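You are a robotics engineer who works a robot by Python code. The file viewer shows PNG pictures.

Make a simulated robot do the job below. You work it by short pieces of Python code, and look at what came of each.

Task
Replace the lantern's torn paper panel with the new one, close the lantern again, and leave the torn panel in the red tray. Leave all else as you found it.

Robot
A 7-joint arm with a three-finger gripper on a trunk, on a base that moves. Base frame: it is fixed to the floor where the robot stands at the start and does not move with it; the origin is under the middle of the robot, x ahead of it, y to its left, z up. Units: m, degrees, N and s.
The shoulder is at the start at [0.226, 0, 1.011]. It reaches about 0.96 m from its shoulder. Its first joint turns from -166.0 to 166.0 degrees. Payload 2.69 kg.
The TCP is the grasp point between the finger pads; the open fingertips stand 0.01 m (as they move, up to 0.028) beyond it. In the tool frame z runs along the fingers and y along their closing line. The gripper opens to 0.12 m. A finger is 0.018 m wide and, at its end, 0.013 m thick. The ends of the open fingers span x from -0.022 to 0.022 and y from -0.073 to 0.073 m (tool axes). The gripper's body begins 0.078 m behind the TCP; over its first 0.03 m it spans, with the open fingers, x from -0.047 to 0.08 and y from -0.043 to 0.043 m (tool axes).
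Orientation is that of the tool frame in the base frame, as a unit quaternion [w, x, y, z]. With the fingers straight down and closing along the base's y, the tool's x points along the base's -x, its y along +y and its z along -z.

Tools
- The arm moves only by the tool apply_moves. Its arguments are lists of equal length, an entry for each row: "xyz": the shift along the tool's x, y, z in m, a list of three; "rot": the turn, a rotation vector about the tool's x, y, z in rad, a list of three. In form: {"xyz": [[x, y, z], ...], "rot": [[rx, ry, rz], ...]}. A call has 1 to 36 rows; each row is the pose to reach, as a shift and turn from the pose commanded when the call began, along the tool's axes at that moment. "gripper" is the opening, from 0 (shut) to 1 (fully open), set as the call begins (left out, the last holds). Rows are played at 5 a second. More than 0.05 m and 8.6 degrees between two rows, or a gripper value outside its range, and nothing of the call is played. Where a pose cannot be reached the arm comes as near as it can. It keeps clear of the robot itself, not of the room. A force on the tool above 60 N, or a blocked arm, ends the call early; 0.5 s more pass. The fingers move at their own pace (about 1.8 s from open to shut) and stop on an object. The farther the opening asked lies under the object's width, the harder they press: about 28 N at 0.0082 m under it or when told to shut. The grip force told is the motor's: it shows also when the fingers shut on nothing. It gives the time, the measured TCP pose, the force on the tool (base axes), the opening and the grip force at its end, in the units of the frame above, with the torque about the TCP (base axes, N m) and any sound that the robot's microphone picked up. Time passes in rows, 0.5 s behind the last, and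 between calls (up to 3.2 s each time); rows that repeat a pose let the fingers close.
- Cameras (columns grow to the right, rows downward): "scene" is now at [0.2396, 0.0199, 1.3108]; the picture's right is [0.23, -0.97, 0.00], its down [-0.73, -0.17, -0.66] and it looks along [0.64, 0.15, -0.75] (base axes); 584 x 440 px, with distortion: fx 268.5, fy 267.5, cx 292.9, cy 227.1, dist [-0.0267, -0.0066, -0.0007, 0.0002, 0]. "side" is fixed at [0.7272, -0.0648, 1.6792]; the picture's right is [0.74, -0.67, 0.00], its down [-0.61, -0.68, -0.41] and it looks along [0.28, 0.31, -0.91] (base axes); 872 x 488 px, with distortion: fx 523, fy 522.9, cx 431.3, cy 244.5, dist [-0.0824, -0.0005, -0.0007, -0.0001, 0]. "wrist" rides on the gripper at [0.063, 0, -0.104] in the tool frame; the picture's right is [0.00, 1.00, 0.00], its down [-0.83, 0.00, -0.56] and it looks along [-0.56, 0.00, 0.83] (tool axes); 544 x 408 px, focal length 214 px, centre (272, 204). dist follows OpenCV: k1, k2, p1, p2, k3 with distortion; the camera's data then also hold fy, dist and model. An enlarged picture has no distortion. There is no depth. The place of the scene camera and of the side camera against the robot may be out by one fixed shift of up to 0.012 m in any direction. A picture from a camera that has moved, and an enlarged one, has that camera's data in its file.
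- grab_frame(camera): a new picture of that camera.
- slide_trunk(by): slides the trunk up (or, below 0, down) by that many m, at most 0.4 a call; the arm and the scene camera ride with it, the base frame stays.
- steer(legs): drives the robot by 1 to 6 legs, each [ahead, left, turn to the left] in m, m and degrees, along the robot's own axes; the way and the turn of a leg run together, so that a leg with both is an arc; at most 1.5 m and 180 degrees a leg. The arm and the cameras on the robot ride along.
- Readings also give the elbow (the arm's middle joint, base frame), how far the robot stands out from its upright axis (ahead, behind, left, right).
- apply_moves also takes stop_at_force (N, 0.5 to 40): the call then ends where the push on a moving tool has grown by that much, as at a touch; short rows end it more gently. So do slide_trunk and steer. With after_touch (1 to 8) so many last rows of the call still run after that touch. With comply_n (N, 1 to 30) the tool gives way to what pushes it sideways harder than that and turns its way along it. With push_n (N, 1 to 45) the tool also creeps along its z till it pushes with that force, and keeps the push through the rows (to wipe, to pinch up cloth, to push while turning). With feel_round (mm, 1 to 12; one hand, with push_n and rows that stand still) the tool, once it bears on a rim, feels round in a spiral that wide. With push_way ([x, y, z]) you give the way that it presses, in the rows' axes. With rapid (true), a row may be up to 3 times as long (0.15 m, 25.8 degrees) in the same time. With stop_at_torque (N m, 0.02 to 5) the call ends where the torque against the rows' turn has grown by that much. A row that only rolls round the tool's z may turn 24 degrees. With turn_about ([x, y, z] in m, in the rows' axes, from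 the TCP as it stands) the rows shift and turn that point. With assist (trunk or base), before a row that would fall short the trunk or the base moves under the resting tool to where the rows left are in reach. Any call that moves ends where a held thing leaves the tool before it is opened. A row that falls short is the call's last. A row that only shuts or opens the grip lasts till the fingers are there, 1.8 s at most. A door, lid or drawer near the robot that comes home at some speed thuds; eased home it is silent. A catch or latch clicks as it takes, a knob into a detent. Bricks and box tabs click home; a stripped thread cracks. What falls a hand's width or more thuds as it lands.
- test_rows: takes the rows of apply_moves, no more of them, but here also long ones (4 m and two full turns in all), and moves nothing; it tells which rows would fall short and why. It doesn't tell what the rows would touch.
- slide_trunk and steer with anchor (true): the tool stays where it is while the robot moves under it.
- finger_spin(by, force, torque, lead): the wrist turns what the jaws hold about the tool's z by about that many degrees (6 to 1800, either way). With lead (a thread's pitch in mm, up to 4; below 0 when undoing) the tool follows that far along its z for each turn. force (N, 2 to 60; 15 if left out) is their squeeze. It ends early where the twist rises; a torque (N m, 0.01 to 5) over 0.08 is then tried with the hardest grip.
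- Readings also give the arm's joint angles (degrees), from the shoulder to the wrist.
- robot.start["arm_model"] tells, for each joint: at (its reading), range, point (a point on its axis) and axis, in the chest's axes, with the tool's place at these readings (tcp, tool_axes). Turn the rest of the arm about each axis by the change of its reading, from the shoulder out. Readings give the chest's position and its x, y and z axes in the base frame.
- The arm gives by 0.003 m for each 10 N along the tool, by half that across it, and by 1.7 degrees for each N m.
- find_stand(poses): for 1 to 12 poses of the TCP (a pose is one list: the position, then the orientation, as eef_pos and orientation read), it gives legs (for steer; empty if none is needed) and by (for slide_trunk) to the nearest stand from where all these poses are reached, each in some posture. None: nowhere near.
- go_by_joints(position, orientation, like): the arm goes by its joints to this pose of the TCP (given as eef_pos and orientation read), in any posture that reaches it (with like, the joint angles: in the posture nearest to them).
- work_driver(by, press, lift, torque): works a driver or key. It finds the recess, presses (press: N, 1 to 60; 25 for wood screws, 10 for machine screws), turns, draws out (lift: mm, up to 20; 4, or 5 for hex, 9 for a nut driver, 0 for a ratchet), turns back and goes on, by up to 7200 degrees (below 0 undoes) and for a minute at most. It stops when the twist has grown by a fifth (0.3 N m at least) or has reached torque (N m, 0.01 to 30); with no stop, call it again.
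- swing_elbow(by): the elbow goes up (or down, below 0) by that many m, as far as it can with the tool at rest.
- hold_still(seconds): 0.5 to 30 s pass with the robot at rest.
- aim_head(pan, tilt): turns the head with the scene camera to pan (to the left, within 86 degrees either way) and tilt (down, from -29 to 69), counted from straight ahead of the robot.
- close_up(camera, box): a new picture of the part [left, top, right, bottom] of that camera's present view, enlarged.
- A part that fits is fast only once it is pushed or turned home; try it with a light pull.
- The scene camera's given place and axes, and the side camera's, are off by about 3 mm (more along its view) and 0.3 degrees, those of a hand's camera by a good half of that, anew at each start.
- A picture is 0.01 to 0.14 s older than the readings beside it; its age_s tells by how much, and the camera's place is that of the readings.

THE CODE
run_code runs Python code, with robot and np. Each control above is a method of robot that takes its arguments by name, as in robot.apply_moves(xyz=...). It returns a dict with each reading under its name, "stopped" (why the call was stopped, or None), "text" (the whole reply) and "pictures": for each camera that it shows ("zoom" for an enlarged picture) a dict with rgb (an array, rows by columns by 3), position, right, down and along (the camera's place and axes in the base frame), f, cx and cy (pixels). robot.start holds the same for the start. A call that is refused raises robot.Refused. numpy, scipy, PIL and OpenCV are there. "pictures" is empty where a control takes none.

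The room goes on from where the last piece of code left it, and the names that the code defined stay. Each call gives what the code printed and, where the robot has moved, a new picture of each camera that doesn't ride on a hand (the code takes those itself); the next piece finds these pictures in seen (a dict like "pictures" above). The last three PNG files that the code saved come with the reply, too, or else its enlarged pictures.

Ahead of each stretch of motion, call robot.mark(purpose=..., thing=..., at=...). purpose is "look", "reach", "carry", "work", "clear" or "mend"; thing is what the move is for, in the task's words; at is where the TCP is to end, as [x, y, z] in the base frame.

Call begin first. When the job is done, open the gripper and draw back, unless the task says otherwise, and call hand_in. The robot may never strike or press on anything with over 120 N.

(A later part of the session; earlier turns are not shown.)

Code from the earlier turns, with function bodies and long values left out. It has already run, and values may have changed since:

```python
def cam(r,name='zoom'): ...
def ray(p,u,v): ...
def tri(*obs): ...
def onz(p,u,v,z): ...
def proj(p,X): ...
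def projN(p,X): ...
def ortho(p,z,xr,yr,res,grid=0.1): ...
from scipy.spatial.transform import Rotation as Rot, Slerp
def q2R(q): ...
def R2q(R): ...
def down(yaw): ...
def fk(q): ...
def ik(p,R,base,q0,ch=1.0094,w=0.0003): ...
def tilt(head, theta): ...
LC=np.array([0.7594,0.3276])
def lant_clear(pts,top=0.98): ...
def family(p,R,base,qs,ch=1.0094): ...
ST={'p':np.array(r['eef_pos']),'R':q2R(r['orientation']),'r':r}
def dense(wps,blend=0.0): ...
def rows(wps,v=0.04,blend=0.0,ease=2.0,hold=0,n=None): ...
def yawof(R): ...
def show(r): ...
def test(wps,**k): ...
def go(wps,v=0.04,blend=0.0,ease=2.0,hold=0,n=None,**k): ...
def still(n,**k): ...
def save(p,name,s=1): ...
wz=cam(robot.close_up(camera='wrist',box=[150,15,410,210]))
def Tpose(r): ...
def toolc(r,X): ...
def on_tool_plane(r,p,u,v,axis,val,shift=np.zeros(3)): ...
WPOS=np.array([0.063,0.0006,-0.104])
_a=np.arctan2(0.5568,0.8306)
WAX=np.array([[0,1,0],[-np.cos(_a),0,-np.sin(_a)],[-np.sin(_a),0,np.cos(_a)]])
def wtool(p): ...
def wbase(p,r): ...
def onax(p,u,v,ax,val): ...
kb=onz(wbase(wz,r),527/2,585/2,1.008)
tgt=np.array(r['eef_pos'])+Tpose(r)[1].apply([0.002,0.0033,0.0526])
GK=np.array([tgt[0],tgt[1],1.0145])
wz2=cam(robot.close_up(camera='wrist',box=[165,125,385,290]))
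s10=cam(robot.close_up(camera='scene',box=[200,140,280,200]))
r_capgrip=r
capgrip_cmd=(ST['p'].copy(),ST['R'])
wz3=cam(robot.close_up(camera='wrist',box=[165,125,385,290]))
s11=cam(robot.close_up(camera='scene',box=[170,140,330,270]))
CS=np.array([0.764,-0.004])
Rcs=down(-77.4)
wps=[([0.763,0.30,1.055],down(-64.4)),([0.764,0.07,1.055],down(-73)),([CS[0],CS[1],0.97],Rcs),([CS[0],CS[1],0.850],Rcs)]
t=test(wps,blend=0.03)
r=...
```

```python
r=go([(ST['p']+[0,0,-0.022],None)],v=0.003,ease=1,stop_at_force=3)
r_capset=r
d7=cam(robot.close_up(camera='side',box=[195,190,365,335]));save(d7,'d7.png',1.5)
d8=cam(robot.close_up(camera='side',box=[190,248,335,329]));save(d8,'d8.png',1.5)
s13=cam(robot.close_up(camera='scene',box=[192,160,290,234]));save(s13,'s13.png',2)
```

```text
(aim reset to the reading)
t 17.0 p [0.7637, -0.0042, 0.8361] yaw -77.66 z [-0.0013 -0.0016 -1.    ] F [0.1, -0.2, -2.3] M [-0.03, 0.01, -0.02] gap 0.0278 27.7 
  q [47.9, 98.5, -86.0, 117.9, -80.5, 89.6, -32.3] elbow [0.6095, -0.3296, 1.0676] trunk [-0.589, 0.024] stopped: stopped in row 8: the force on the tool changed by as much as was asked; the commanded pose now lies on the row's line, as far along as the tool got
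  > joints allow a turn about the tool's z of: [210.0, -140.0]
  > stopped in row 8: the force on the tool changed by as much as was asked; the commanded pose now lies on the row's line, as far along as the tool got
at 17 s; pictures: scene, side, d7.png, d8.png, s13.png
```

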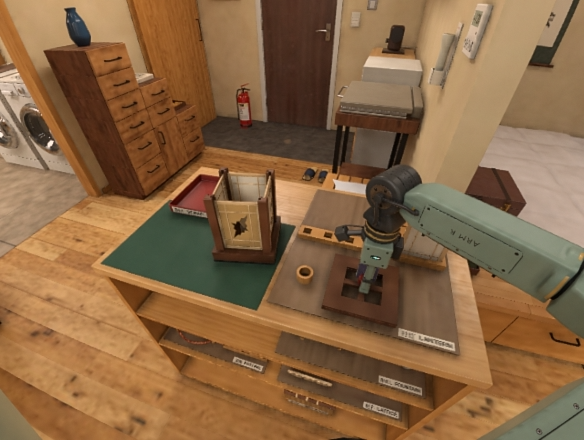

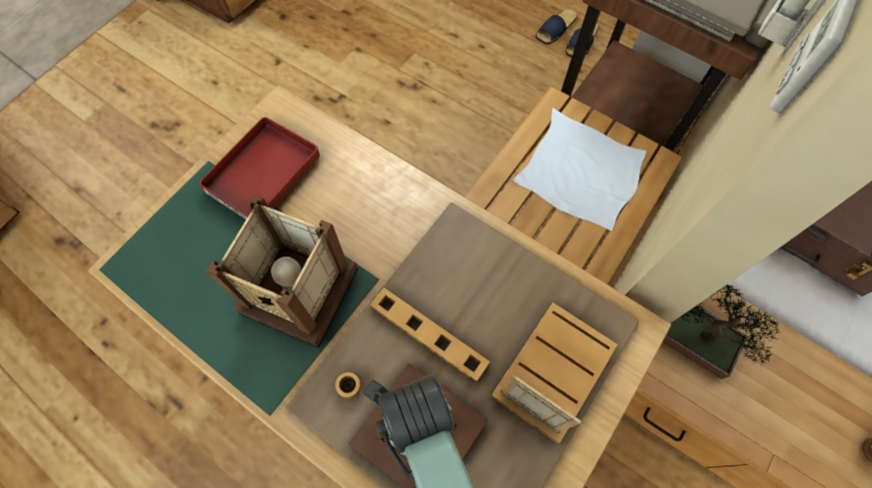

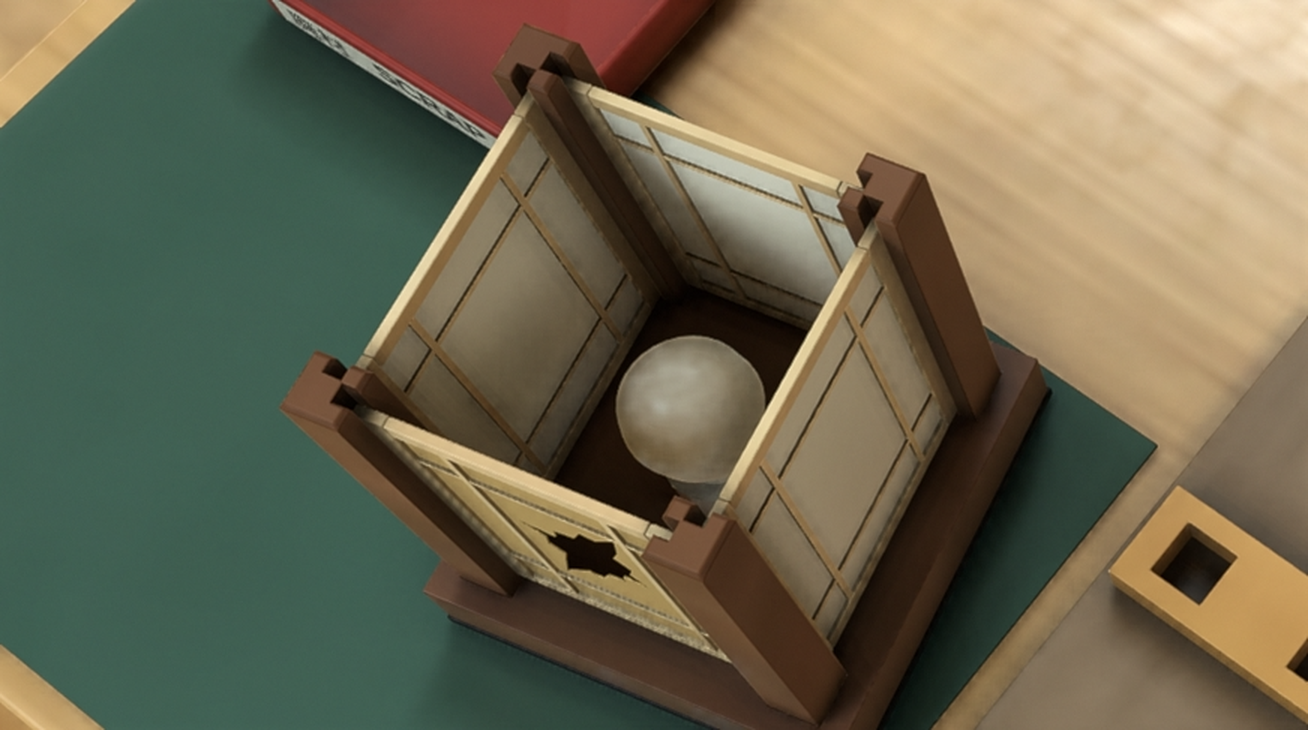

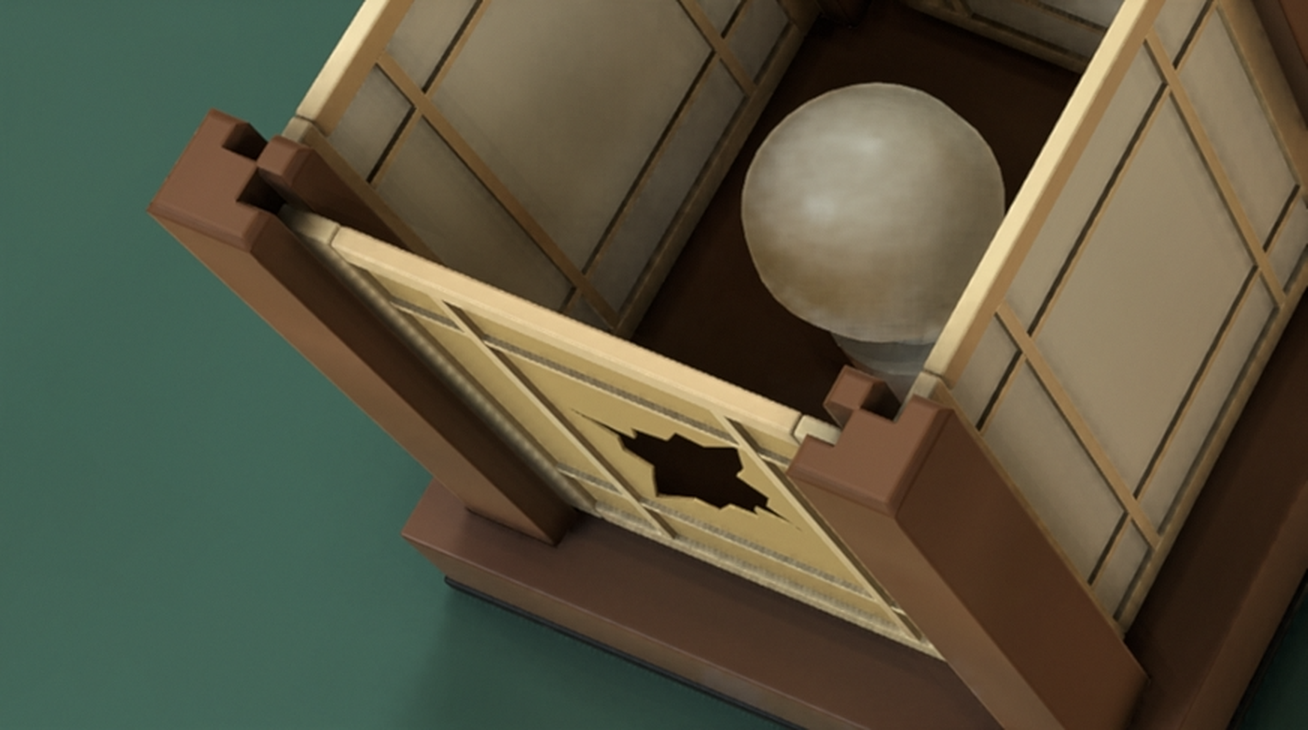

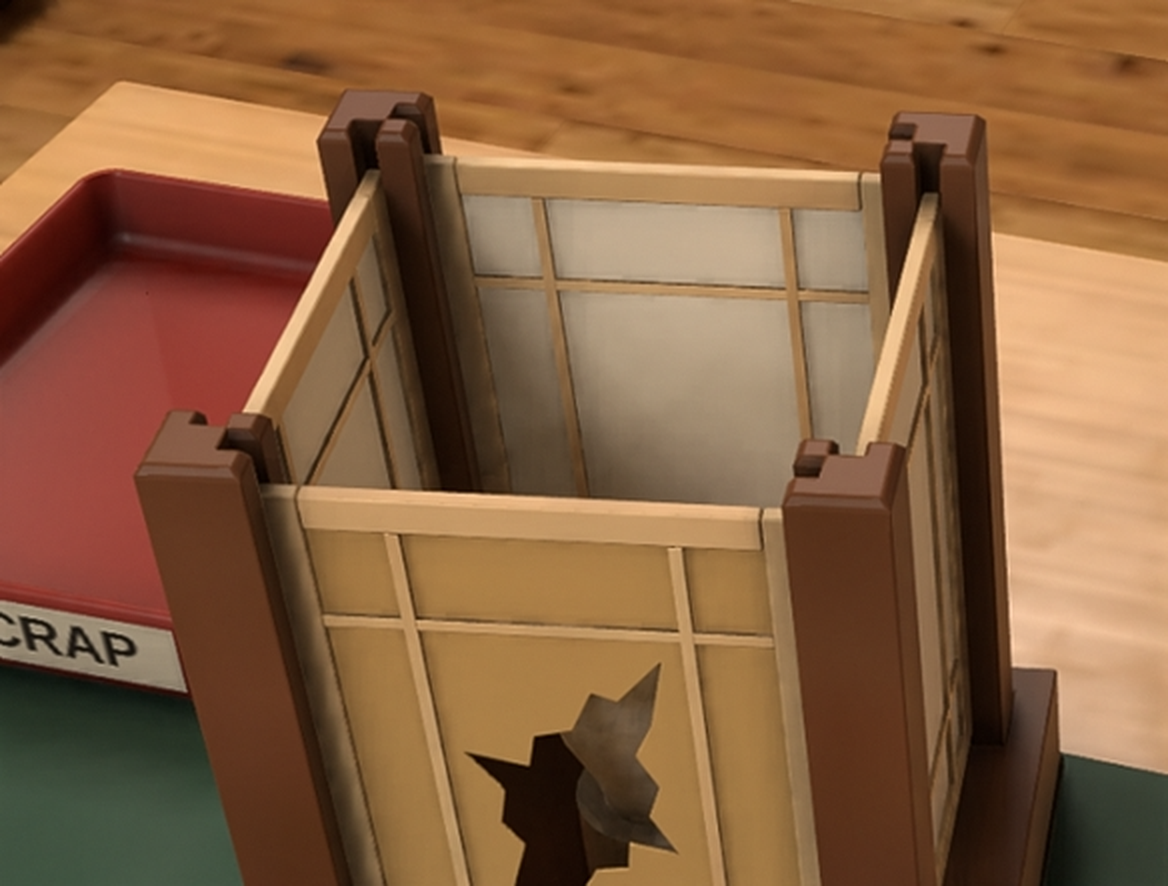

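```python
RL=Rot.from_euler('z',25.7,degrees=True)
def L(X): return RL.inv().apply(np.array(X)-np.r_[LC,0])
F={}
for n,a,b in [('jL',(298,490),(335,234)),('jR',(761,512),(800,426)),('pFLo',(136,474),(149,210)),('pFRo',(890,510),(895,514)),('pFLi',(243,478),(247,252)),('pFRi',(783,504),(787,474))]:
    X,e=tri((s13,a[0]/2,a[1]/2),(d8,b[0]/1.5,b[1]/1.5));F[n]=X;print(n,X,e,L(X))
for n,a,b in [('bjL',(457,158),(587,88)),('bjR',(862,175),(842,186)),('pBRo',(986,119),(925,174)),('pBLo',(343,90),(526,24))]:
    X,e=tri((s13,a[0]/2,a[1]/2),(d7,b[0]/1.5,b[1]/1.5));F[n]=X;print(n,X,e,L(X))
d9=cam(robot.close_up(camera='side',box=[198,255,258,289]));save(d9,'d9.png',1.5)
d10=cam(robot.close_up(camera='side',box=[255,280,315,314]));save(d10,'d10.png',1.5)
print(d9['f'],d8['f'])
```

```text
jL [0.6863 0.341  0.9693] [0.5, 0.5] [-0.06    0.0438  0.9693]
jR [0.7243 0.2622 0.9688] [0.1, 0.1] [-0.06   -0.0437  0.9688]
pFLo [0.6665 0.3597 0.9788] [0.5, 0.5] [-0.0698  0.0692  0.9788]
pFRo [0.7272 0.2353 0.9776] [0.6, 0.6] [-0.069  -0.0692  0.9776]
pFLi [0.6747 0.3417 0.9794] [1.0, 1.0] [-0.0702  0.0495  0.9794]
pFRi [0.7182 0.2522 0.9784] [0.4, 0.4] [-0.0698 -0.0501  0.9784]
bjL [0.794  0.3934 0.9694] [1.1, 1.1] [0.0597 0.0443 0.9694]
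bjR [0.8325 0.3141 0.9685] [0.3, 0.3] [ 0.06   -0.0438  0.9685]
pBRo [0.8524 0.2954 0.9776] [0.6, 0.6] [ 0.0698 -0.0693  0.9776]
pBLo [0.7916 0.4196 0.9791] [0.2, 0.2] [0.0689 0.069  0.9791]
7296.8 3044.7
at 17 s; pictures: d9.png, d10.png
```

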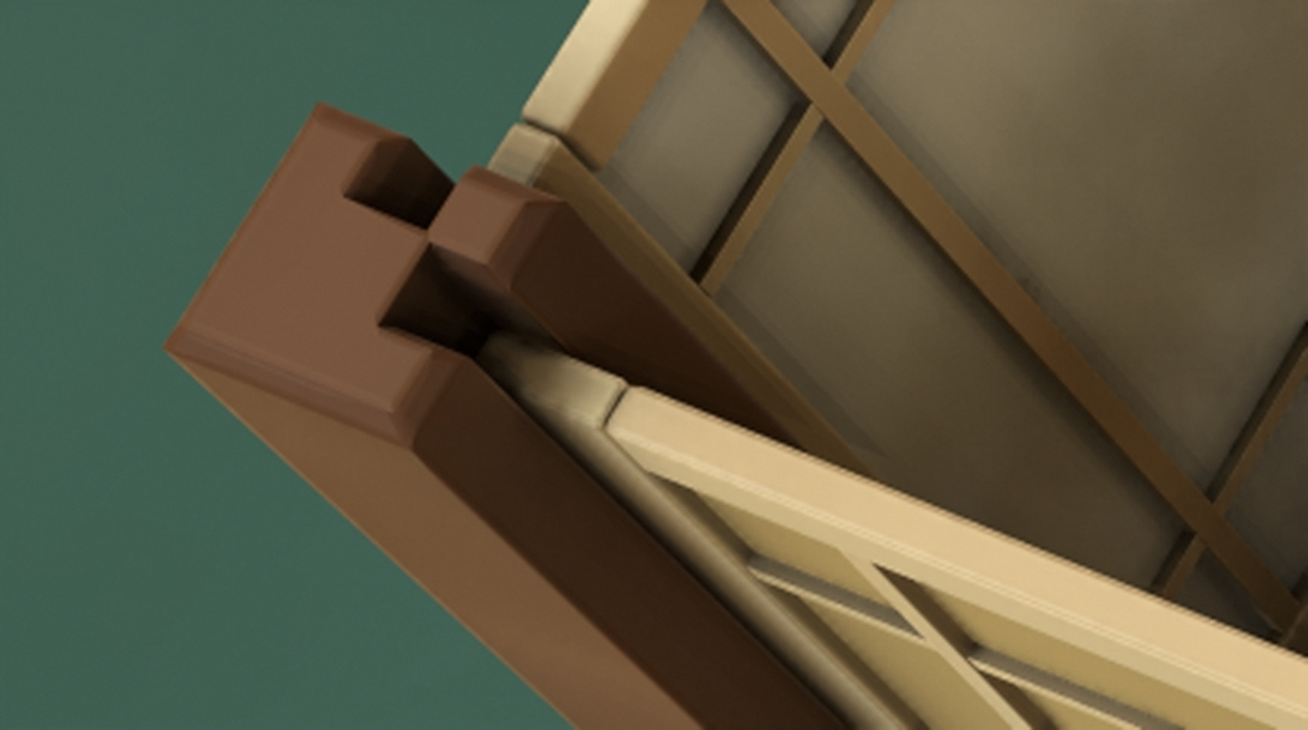

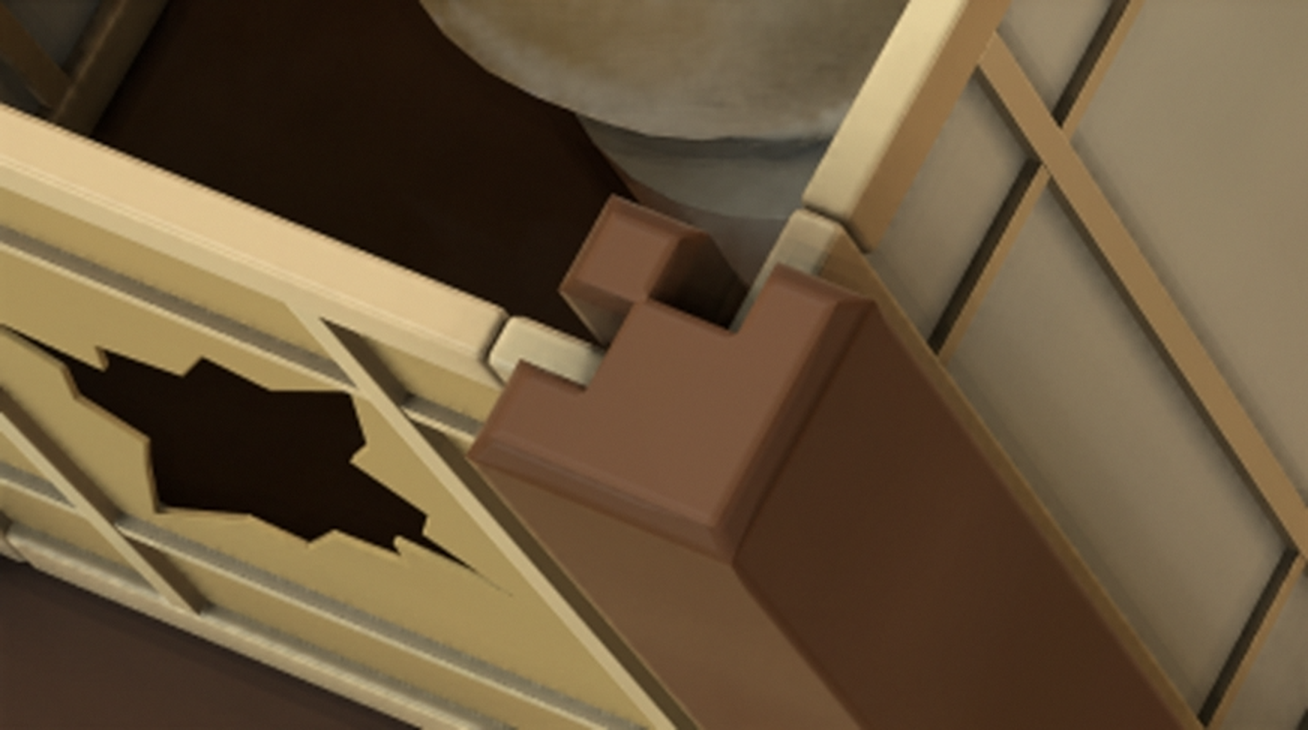

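```python
zt=0.981
for n,p,uv,z in [('Lg_front',d9,(379,324),zt),('Lg_back',d9,(430,241),zt),('Lg_mouth',d9,(440,348),zt),('Rg_front',d10,(585,389),zt),('Rg_back',d10,(637,301),zt),('Rg_mouth',d10,(524,364),zt),
  ('pan_f',d9,(605,429),0.9688),('pan_b',d9,(630,386),0.9688),('pan_end',d9,(478,355),0.9688),('panR_f',d10,(487,362),0.9685),('panR_b',d10,(511,316),0.9685)]:
    print(n,L(onz(p,uv[0]/1.5,uv[1]/1.5,z))*1000)
# camera frame -> arm frame offset, from the knob as gripped
KNarm=np.array(r_capgrip['eef_pos'])+q2R(r_capgrip['orientation']).apply([0.003,0.0,0.007]);print(KNarm, KNarm-[0.7594,0.3276,1.0106])
print(capgrip_cmd[0])
```

```text
Lg_front [-63.3456  56.1741 981.    ]
Lg_back [-56.7492  56.2428 981.    ]
Lg_mouth [-63.2744  51.3587 981.    ]
Rg_front [-63.2015 -55.371  981.    ]
Rg_back [-56.4777 -55.56   981.    ]
Rg_mouth [-63.2092 -50.7682 981.    ]
pan_f [-61.7344  44.349  968.8   ]
pan_b [-58.3165  44.4438 968.8   ]
pan_end [-60.3438  55.4618 968.8   ]
panR_f [-61.601  -43.2123 968.5   ]
panR_b [-58.109  -43.1005 968.5   ]
[0.7634 0.328  1.0079] [ 0.004   0.0004 -0.0027]
[0.7631 0.3266 1.0145]
at 17 s; pictures: none, as the robot has not moved
```

```python
OFF=np.array([0.0035,0.0003,-0.0027])
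PC=np.r_[LC,0.969]+RL.apply([-0.060,0.0003,0])+OFF;print(PC)
Rp=down(-64.3)
for z in [1.13,1.14,1.15,1.16,1.17]:
    x,ro=rows([([CS[0],CS[1],1.03],None),([PC[0],PC[1],1.03],Rp),([PC[0],PC[1],z],Rp)],v=0.045)
    print(z,robot.test_rows(xyz=x.tolist(),rot=ro.tolist())['text'])
B=(0.1195,-0.0905,0)
for ch in [1.0107,1.034]:
    for z in [1.13,1.14,1.15,1.16,1.17]:
        q,e,er,pts=ik([PC[0],PC[1],z],Rp,B,np.array([0,120,-70,70,-60,112,-30.]),ch,w=0.00002);print(ch,z,np.round(q,1),round(e*1000,2),round(er,2))
```

```text
[0.7087 0.3022 0.9663]
1.13 every row is in reach
1.14 every row is in reach
1.15 every row is in reach
1.16 would fall short: row 17 (row 17: joint 2, 6 at its end (1 is at the shoulder); short by 0.009 m and 0.0 degrees; no clear posture reaches the last pose from here; it does with the base 0.1 m ahead and 0.0 to the left; it does with the tool turned by [13.0, 7.0, 0.0] degrees about the base axes; with assist the robot looks for a place from which the rows are in reach)
1.17 would fall short: row 16, 17 (row 16: joint 2, 6 at its end (1 is at the shoulder); short by 0.009 m and 0.0 degrees; no clear posture reaches the last pose from here; it does with the base 0.141 m ahead and 0.141 to the left; it does with the tool turned by [13.0, 7.0, 0.0] degrees about the base axes; with assist the robot looks for a place from which the rows are in reach)
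1.0107 1.13 [ -7.9 121.4 -75.7  66.  -64.7 113.9 -32.3] 0.0 0.0
1.0107 1.14 [ -8.7 122.2 -75.7  64.  -64.7 114.9 -33.1] 0.0 0.0
1.0107 1.15 [ -9.3 124.  -77.3  62.  -63.2 115.  -34.4] 0.11 0.05
1.0107 1.16 [ -9.  124.  -75.8  61.9 -63.8 115.  -34.3] 2.67 1.3
1.0107 1.17 [ -8.7 124.  -74.3  61.7 -64.3 115.  -34.2] 5.23 2.54
1.034 1.13 [ -6.2 119.6 -75.9  70.2 -65.  111.5 -30.8] 0.0 0.0
1.034 1.14 [ -6.9 120.4 -75.8  68.4 -64.8 112.5 -31.4] 0.0 0.0
1.034 1.15 [ -7.6 121.2 -75.7  66.6 -64.7 113.5 -32.1] 0.0 0.0
1.034 1.16 [ -8.5 122.  -75.7  64.7 -64.7 114.6 -32.8] 0.0 0.0
1.034 1.17 [ -9.1 123.4 -76.8  62.7 -63.7 115.  -34. ] 0.0 0.0
at 17 s; pictures: scene, side
```

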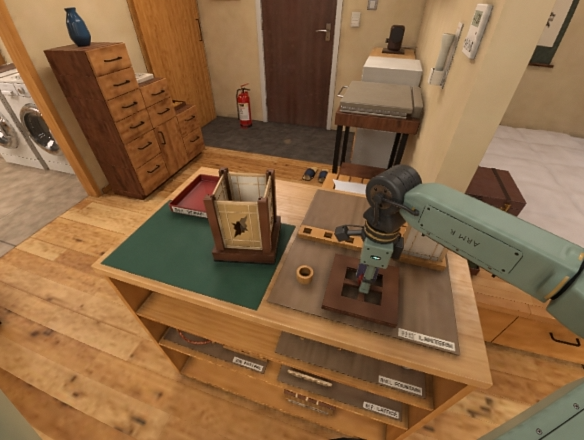

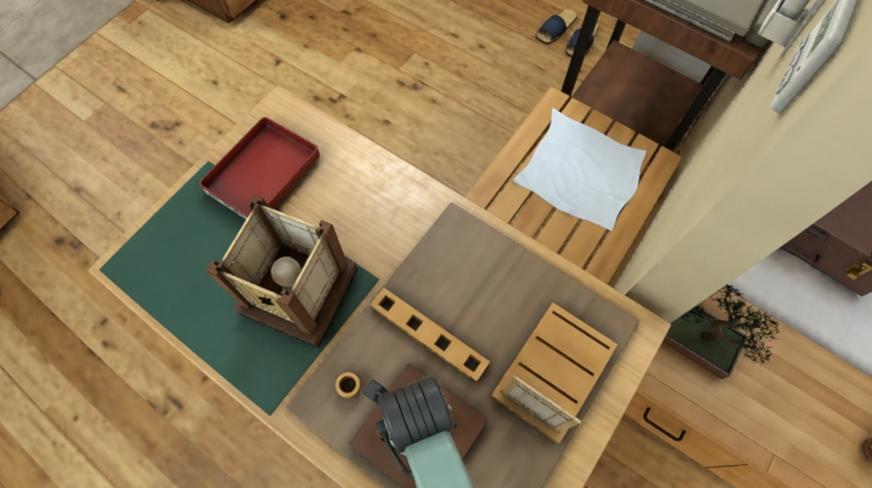

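```python
w_capset=robot.grab_frame(camera='wrist')['pictures']['wrist']
robot.mark(purpose='clear',thing="lantern's lid",at=[0.764,-0.004,0.858])
r=still(2,gripper=0.38)
r_caprel=r
r=robot.slide_trunk(by=0.022);show(r)
ST.update(p=np.array(r['eef_pos']),R=q2R(r['orientation']),r=r)
robot.mark(purpose='reach',thing='torn paper panel',at=[float(PC[0]),float(PC[1]),0.972])
wps=[([0.76,0.0,0.93],None),([0.725,0.14,1.03],down(-68)),([PC[0],PC[1],1.03],Rp),([PC[0],PC[1],1.012],Rp)]
r=go(wps,blend=0.02)
w3=robot.grab_frame(camera='wrist')['pictures']['wrist'];save(w3,'w.png',2)
wz4=cam(robot.close_up(camera='wrist',box=[170,60,390,225]));save(wz4,'wz.png',2)
s14=cam(robot.close_up(camera='scene',box=[185,160,295,243]));save(s14,'s.png',2)
```

```text
t 17.9 p [0.7638, -0.0042, 0.8361] yaw -77.66 z [-0.0013 -0.0016 -1.    ] F [-0.5, 0.0, 0.0] M [0.0, 0.01, -0.03] gap 0.0457 0.1 
  q [47.9, 98.5, -86.0, 117.8, -80.5, 89.6, -32.4] elbow [0.6095, -0.3296, 1.0676] trunk [-0.589, 0.024] stopped: None
  > mean force: [-0.33, 0.12, -0.28]
  > joints allow a turn about the tool's z of: [210.0, -140.0]
t 18.9 p [0.7638, -0.0056, 0.8567] yaw -77.66 z [-0.0013 -0.0016 -1.    ] F [-0.4, 0.2, -0.6] M [0.03, 0.02, -0.01] gap 0.0457 0.0 
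  q [47.9, 98.7, -85.7, 117.9, -80.2, 89.8, -32.3] elbow [0.6113, -0.332, 1.0895] trunk [-0.611, 0.002] stopped: None
t 21.9 p [0.7065, 0.3027, 1.0124] yaw -64.01 z [-0.0011 -0.0017 -1.    ] F [0.0, -0.4, -0.1] M [0.01, 0.02, -0.01] gap 0.0457 0.1 
  q [-1.0, 114.1, -83.0, 85.4, -66.3, 98.3, -26.4] elbow [0.6709, -0.0527, 1.1802] trunk [-0.611, 0.002] stopped: None
  > joints allow a turn about the tool's z of: [200.0, -150.0]
at 22 s; pictures: scene, side, w.png, wz.png, s.png
```

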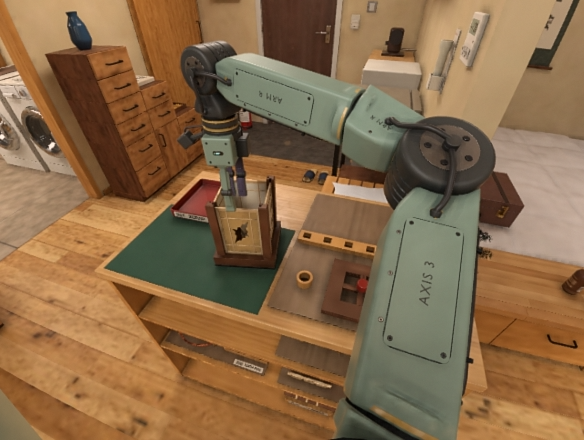

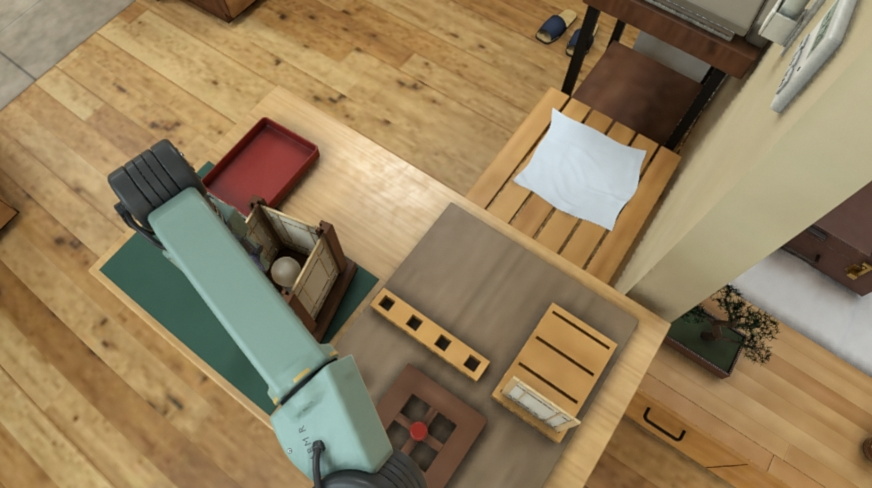

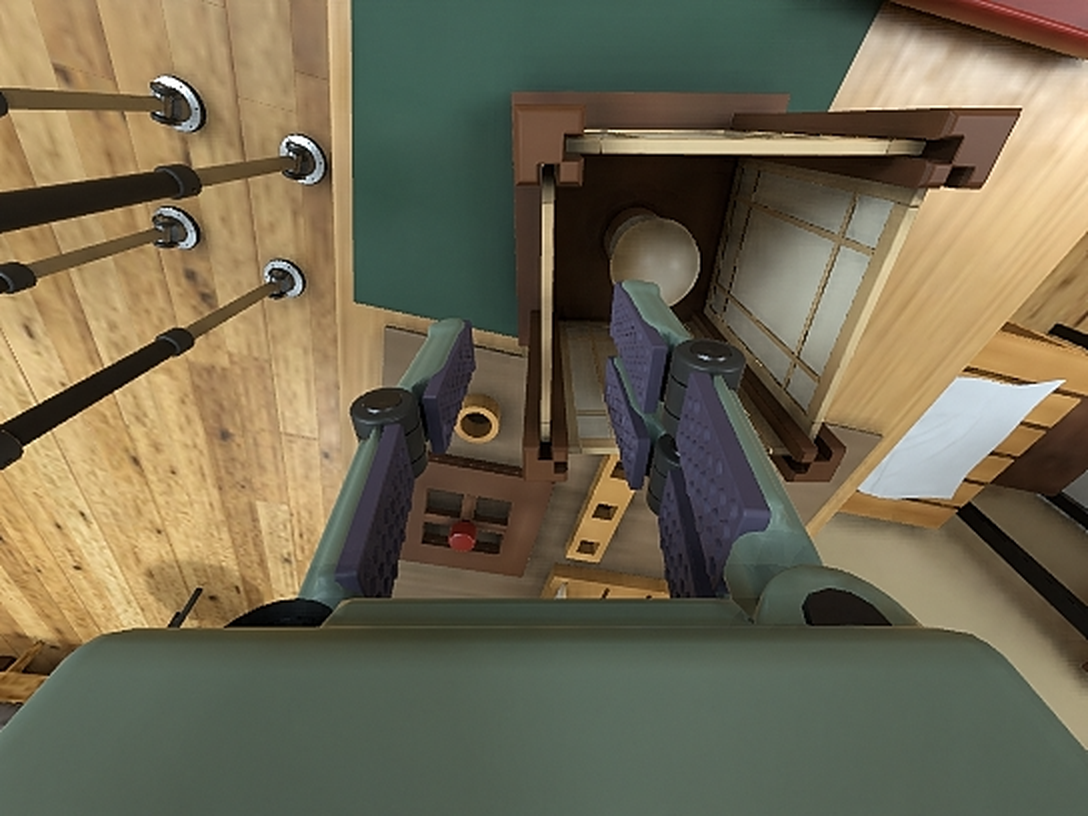

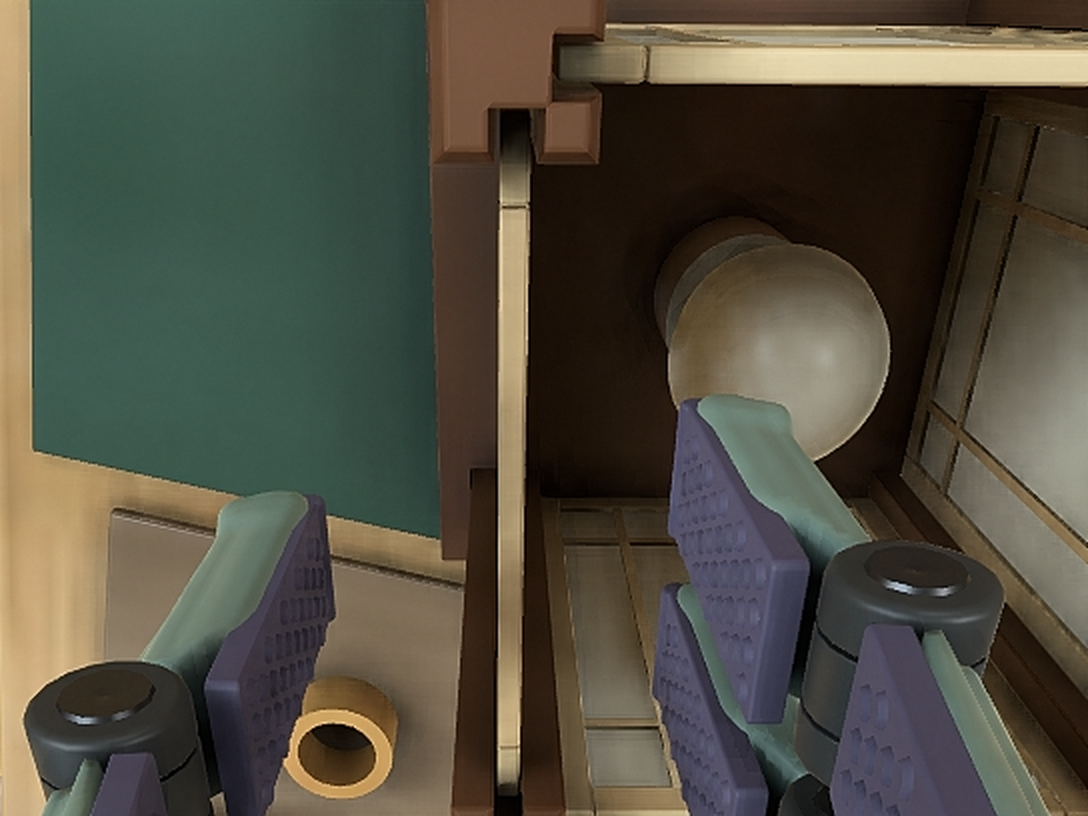

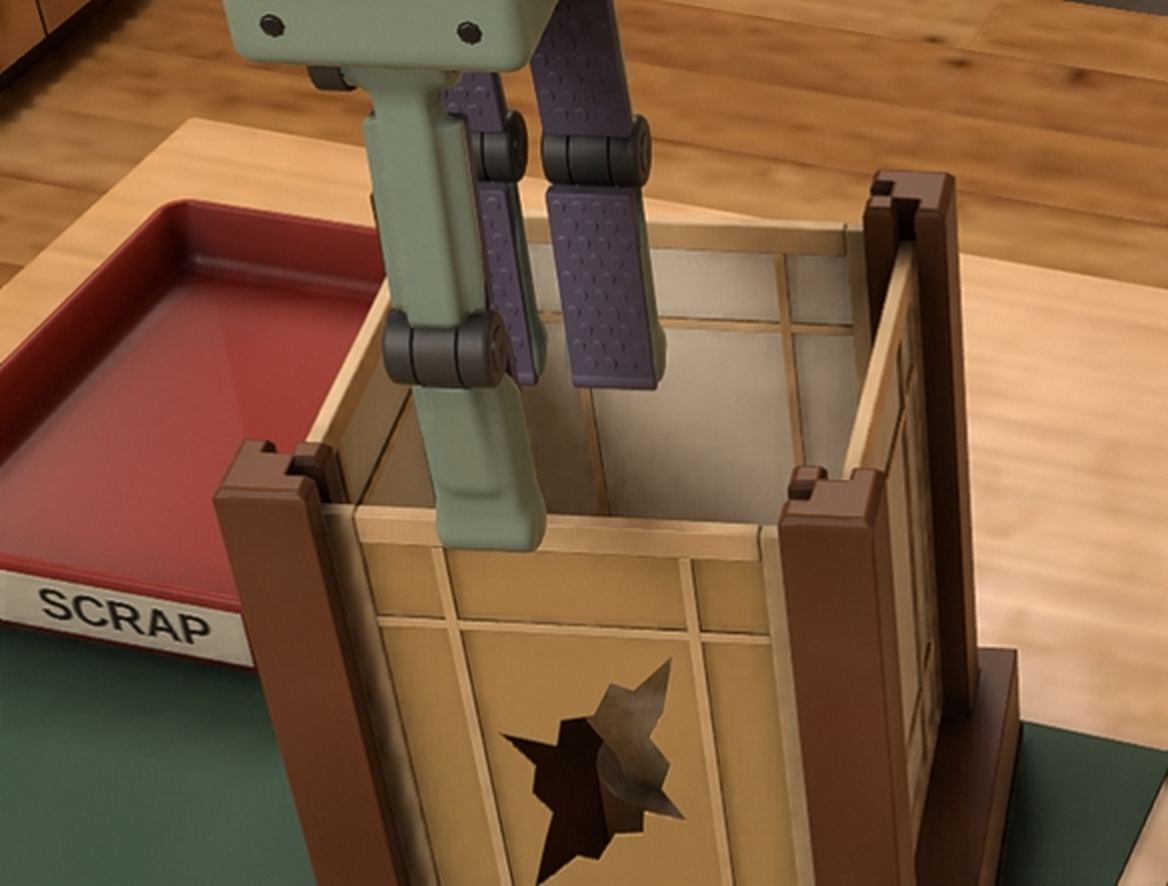

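```python
t=wtool(wz4)
for z in [0.044,0.046,0.048]:
    a=onax(t,514/2,207/2,2,z);b=onax(t,509.5/2,746/2,2,z);print(z,a*1000,b*1000,np.linalg.norm(a-b))
print('PC in tool',toolc(r,PC)*1000)
print('finger centre line',onax(t,324/2,497/2,0,.009),onax(t,681/2,402/2,0,.022))
print('cmd',ST['p'],yawof(ST['R']))
# tip z by the scene camera
for uv in [(573,388),(656,389)]: print(on_tool_plane(r,s14,uv[0]/2,uv[1]/2,1,0.023,OFF)*1000)
for uv in [(355,508),(760,528)]: print('joint',on_tool_plane(r,s14,uv[0]/2,uv[1]/2,1,0.002,OFF)*1000)
```

```text
0.044 [41.3564  1.8244 44.    ] [-43.2133   1.4773  44.    ] 0.0845703781420594
0.046 [41.0639  1.8409 46.    ] [-44.6486   1.4892  46.    ] 0.08571322108992505
0.048 [40.7714  1.8574 48.    ] [-46.0839   1.5011  48.    ] 0.08685606403779071
PC in tool [-1.4112  1.8198 46.0985]
finger centre line [ 0.009  -0.0231  0.0274] [0.022  0.0224 0.026 ]
cmd [0.7087 0.3022 1.012 ] -64.3
[-3.2002 23.     27.1754]
[-21.2205  23.      26.5843]
joint [41.8549  2.     45.6481]
joint [-45.3559   2.      46.4947]
at 22 s; pictures: none, as the robot has not moved
```

```python
def rel(dx=0,dy=0,dz=0):  # tool x,y ; world z
    return ST['p']+ST['R'].apply([dx,dy,0])*[1,1,0]+[0,0,dz]
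r=go([(rel(-0.0015,0.0013,-0.041),None)],v=0.014,gripper=0.17)
wz5=cam(robot.close_up(camera='wrist',box=[170,60,390,225]));save(wz5,'wz.png',2)
s15=cam(robot.close_up(camera='scene',box=[185,160,295,243]));save(s15,'s.png',2)
print('PC in tool',toolc(r,PC)*1000)
```

```text
t 23.2 p [0.7096, 0.3011, 0.9714] yaw -64.01 z [-0.0011 -0.0017 -1.    ] F [-0.2, 0.6, 0.0] M [0.02, -0.01, 0.04] gap 0.0208 0.0 
  q [0.1, 111.3, -85.3, 89.0, -68.8, 94.7, -25.4] elbow [0.6799, -0.0577, 1.1655] trunk [-0.611, 0.002] stopped: None
  > joints allow a turn about the tool's z of: [200.0, -150.0]
PC in tool [ 1.342  -0.3351  5.0992]
at 23 s; pictures: scene, side, wz.png, s.png
```

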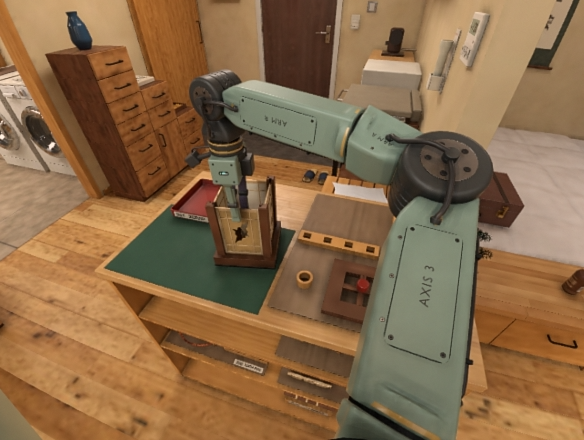

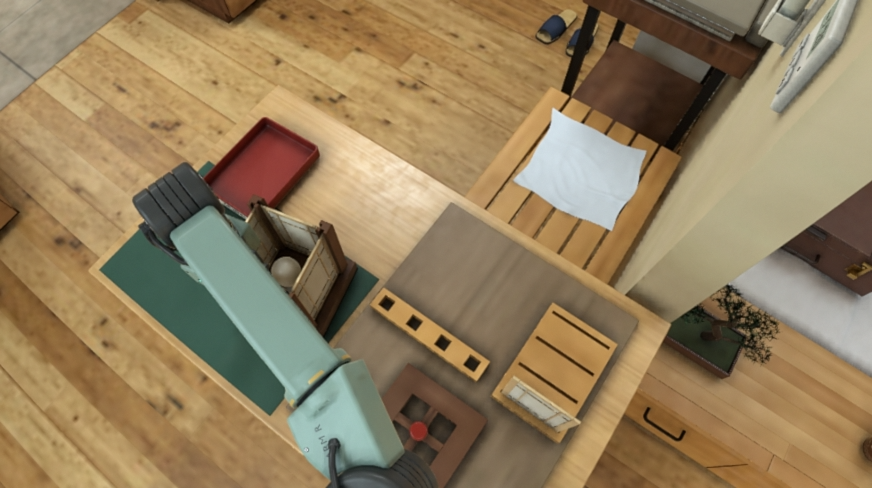

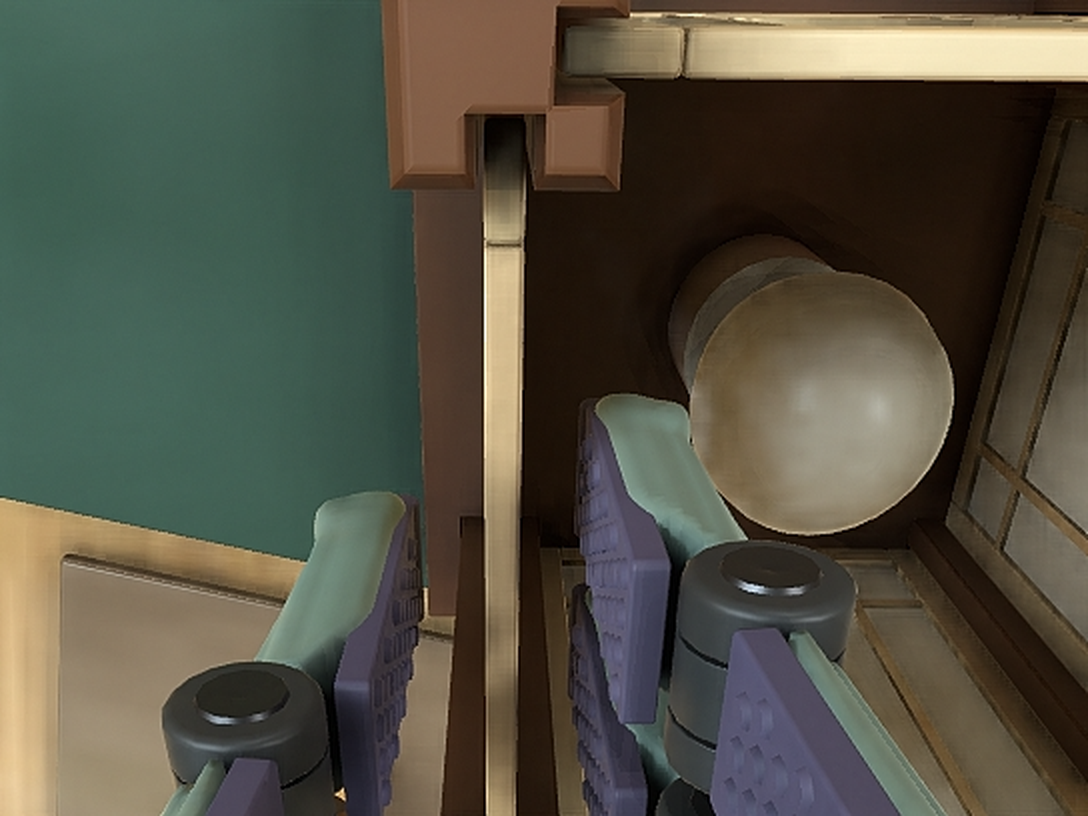

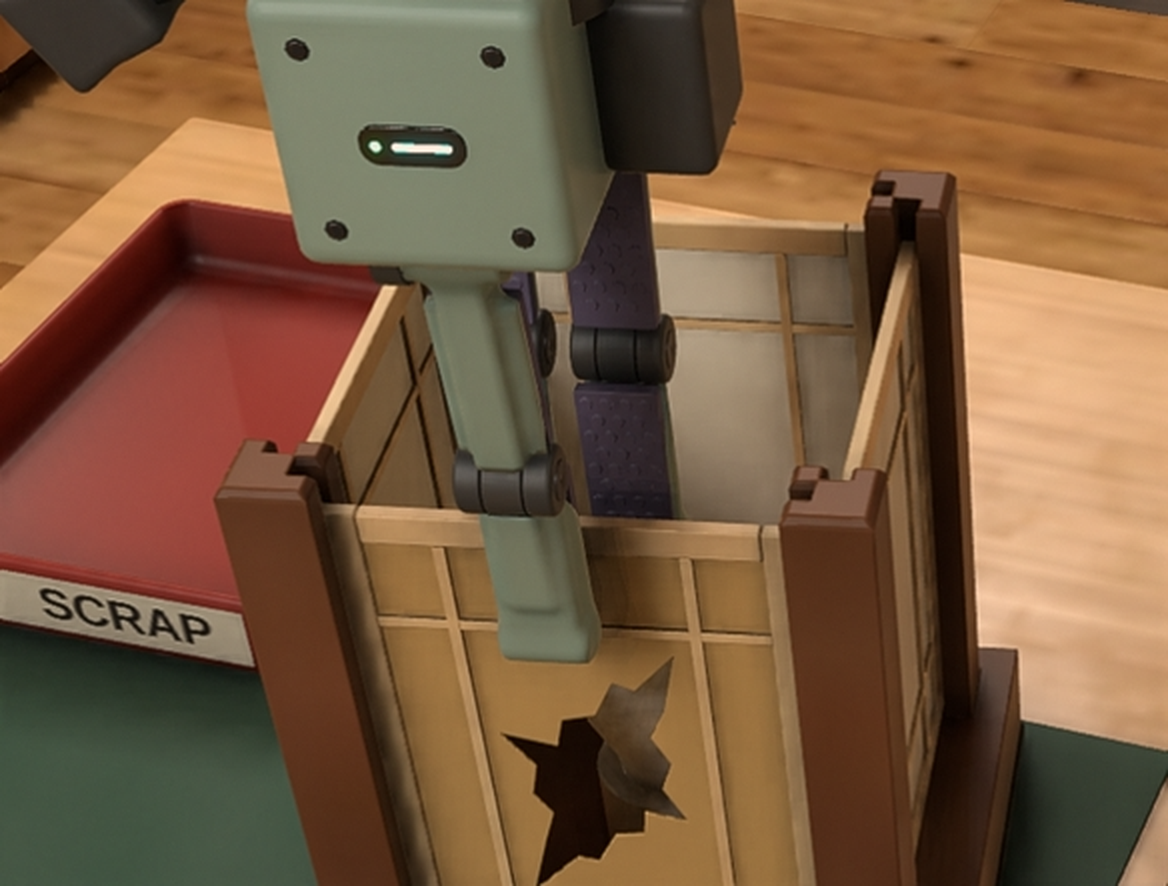

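```python
r=still(3,gripper=0.0)
r_oldgrip=r;old_cmd=(ST['p'].copy(),ST['R'])
wz_old=cam(robot.close_up(camera='wrist',box=[170,60,390,225]));save(wz_old,'wz.png',2)
s_old=cam(robot.close_up(camera='scene',box=[185,160,295,243]))
robot.mark(purpose='work',thing='torn paper panel',at=[float(ST['p'][0]),float(ST['p'][1]),1.15])
r=go([(rel(0,0,0.03),None)],v=0.005,ease=1,stop_at_force=7)
s16=cam(robot.close_up(camera='scene',box=[170,150,330,280]));save(s16,'s.png',2)
```

```text
t 24.6 p [0.7096, 0.3011, 0.9713] yaw -64.01 z [-0.0011 -0.0017 -1.    ] F [-0.4, 0.8, -0.1] M [0.02, 0.05, 0.0] gap 0.0039 26.1 
  q [0.1, 111.2, -85.3, 89.0, -68.8, 94.7, -25.4] elbow [0.6799, -0.0577, 1.1655] trunk [-0.611, 0.002] stopped: None
  > mean force: [-0.03, 0.24, -0.06]
  > joints allow a turn about the tool's z of: [200.0, -150.0]
t 26.5 p [0.7089, 0.3016, 1.0013] yaw -64.01 z [ 0.  0. -1.] F [0.1, -0.2, 0.0] M [0.01, 0.02, -0.03] gap 0.0039 25.9 
  q [-0.6, 113.3, -83.5, 86.3, -67.0, 97.4, -26.3] elbow [0.6767, -0.0548, 1.1766] trunk [-0.611, 0.002] stopped: None
  > joints allow a turn about the tool's z of: [200.0, -150.0]
at 27 s; pictures: scene, side, wz.png, s.png
```

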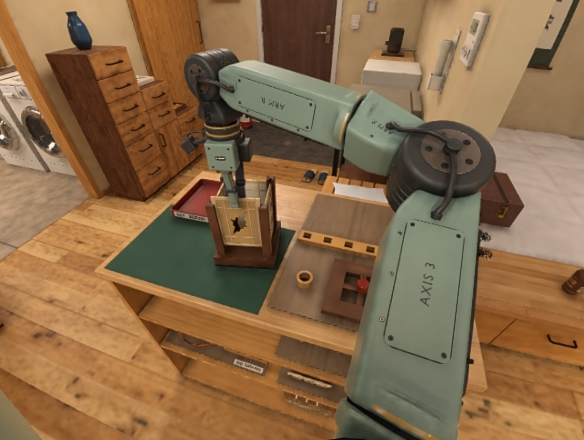

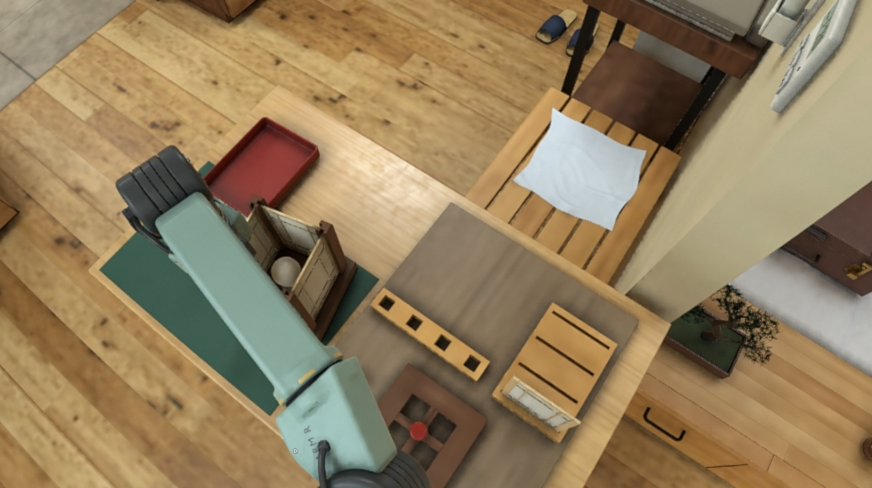

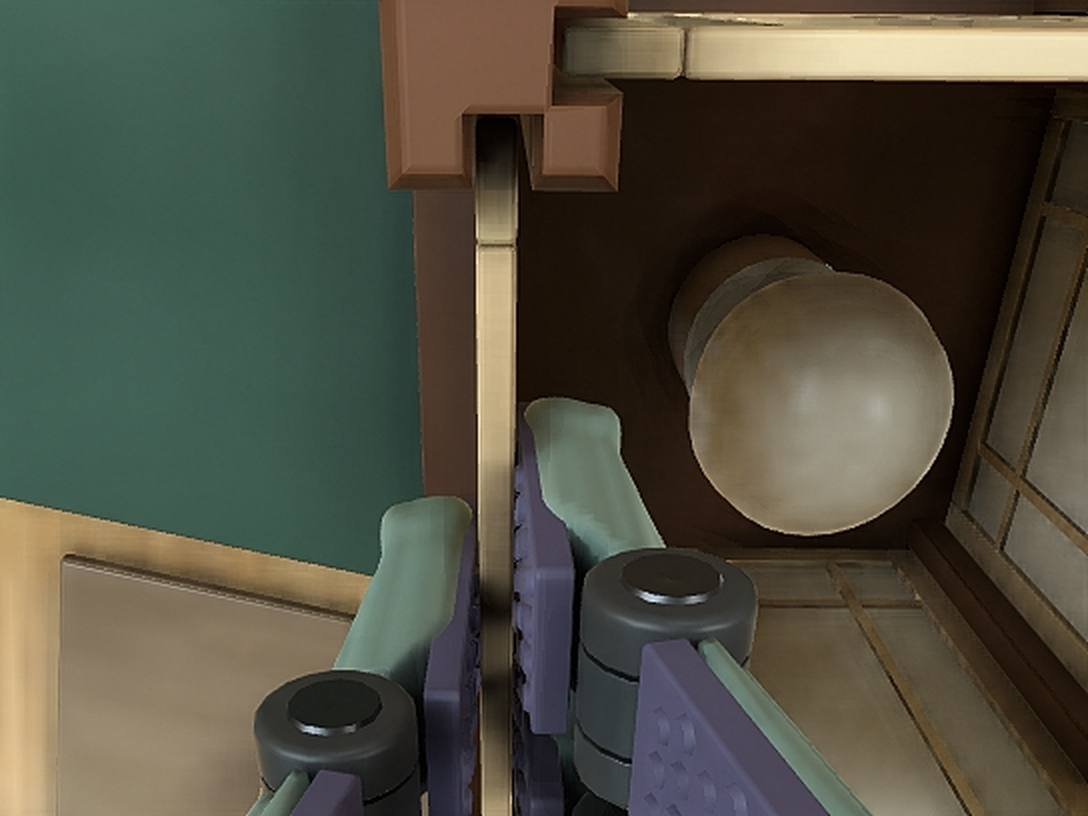

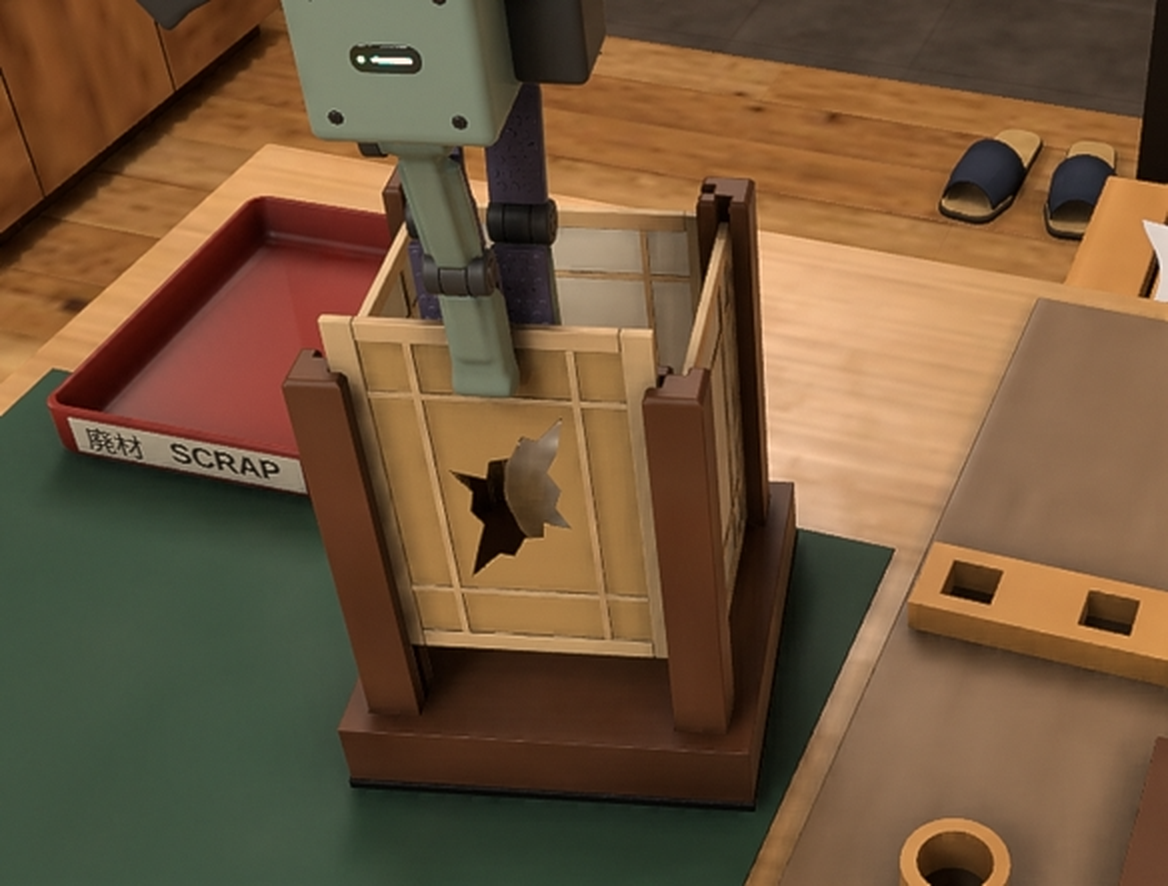

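```python
for uv in [(318,317),(654,331),(423,646),(654,657)]: print(on_tool_plane(r,s16,uv[0]/2,uv[1]/2,1,-0.002,OFF)*1000)
zb=on_tool_plane(r,s16,654/2,657/2,1,-0.002,OFF)[2]
ztop=0.978+zb+0.008;print('lift to',ztop)
wps=[(rel(0,0,ztop-ST['p'][2]),None)]
t=test(wps,v=0.012)
if 'every row' in t['text']:
    r=go(wps,v=0.012,stop_at_force=7)
    r_oldtop=r
    wz_top=cam(robot.close_up(camera='wrist',box=[222,40,322,115]));save(wz_top,'wz.png',2)
    s_top=cam(robot.close_up(camera='scene',box=[190,165,290,240]));save(s_top,'s.png',2)
    w_top=robot.grab_frame(camera='wrist')['pictures']['wrist'];save(w_top,'w.png',2)
```

```text
[54.7374 -2.      2.6762]
[-54.5118  -2.       2.8296]
[ 46.109   -2.     154.0371]
[-42.0357  -2.     153.7704]
lift to 1.139770417624396
14 rows: every row is in reach
t 32.6 p [0.7085, 0.3015, 1.1412] yaw -64.01 z [-0.0028 -0.0006 -1.    ] F [-0.3, -0.3, -0.6] M [0.02, -0.01, 0.06] gap 0.0039 25.8 
  q [-6.6, 122.9, -78.7, 68.0, -61.9, 110.9, -32.9] elbow [0.6377, -0.021, 1.2328] trunk [-0.611, 0.002] stopped: None
  > joints allow a turn about the tool's z of: [200.0, -140.0]
at 33 s; pictures: scene, side, wz.png, s.png, w.png
```

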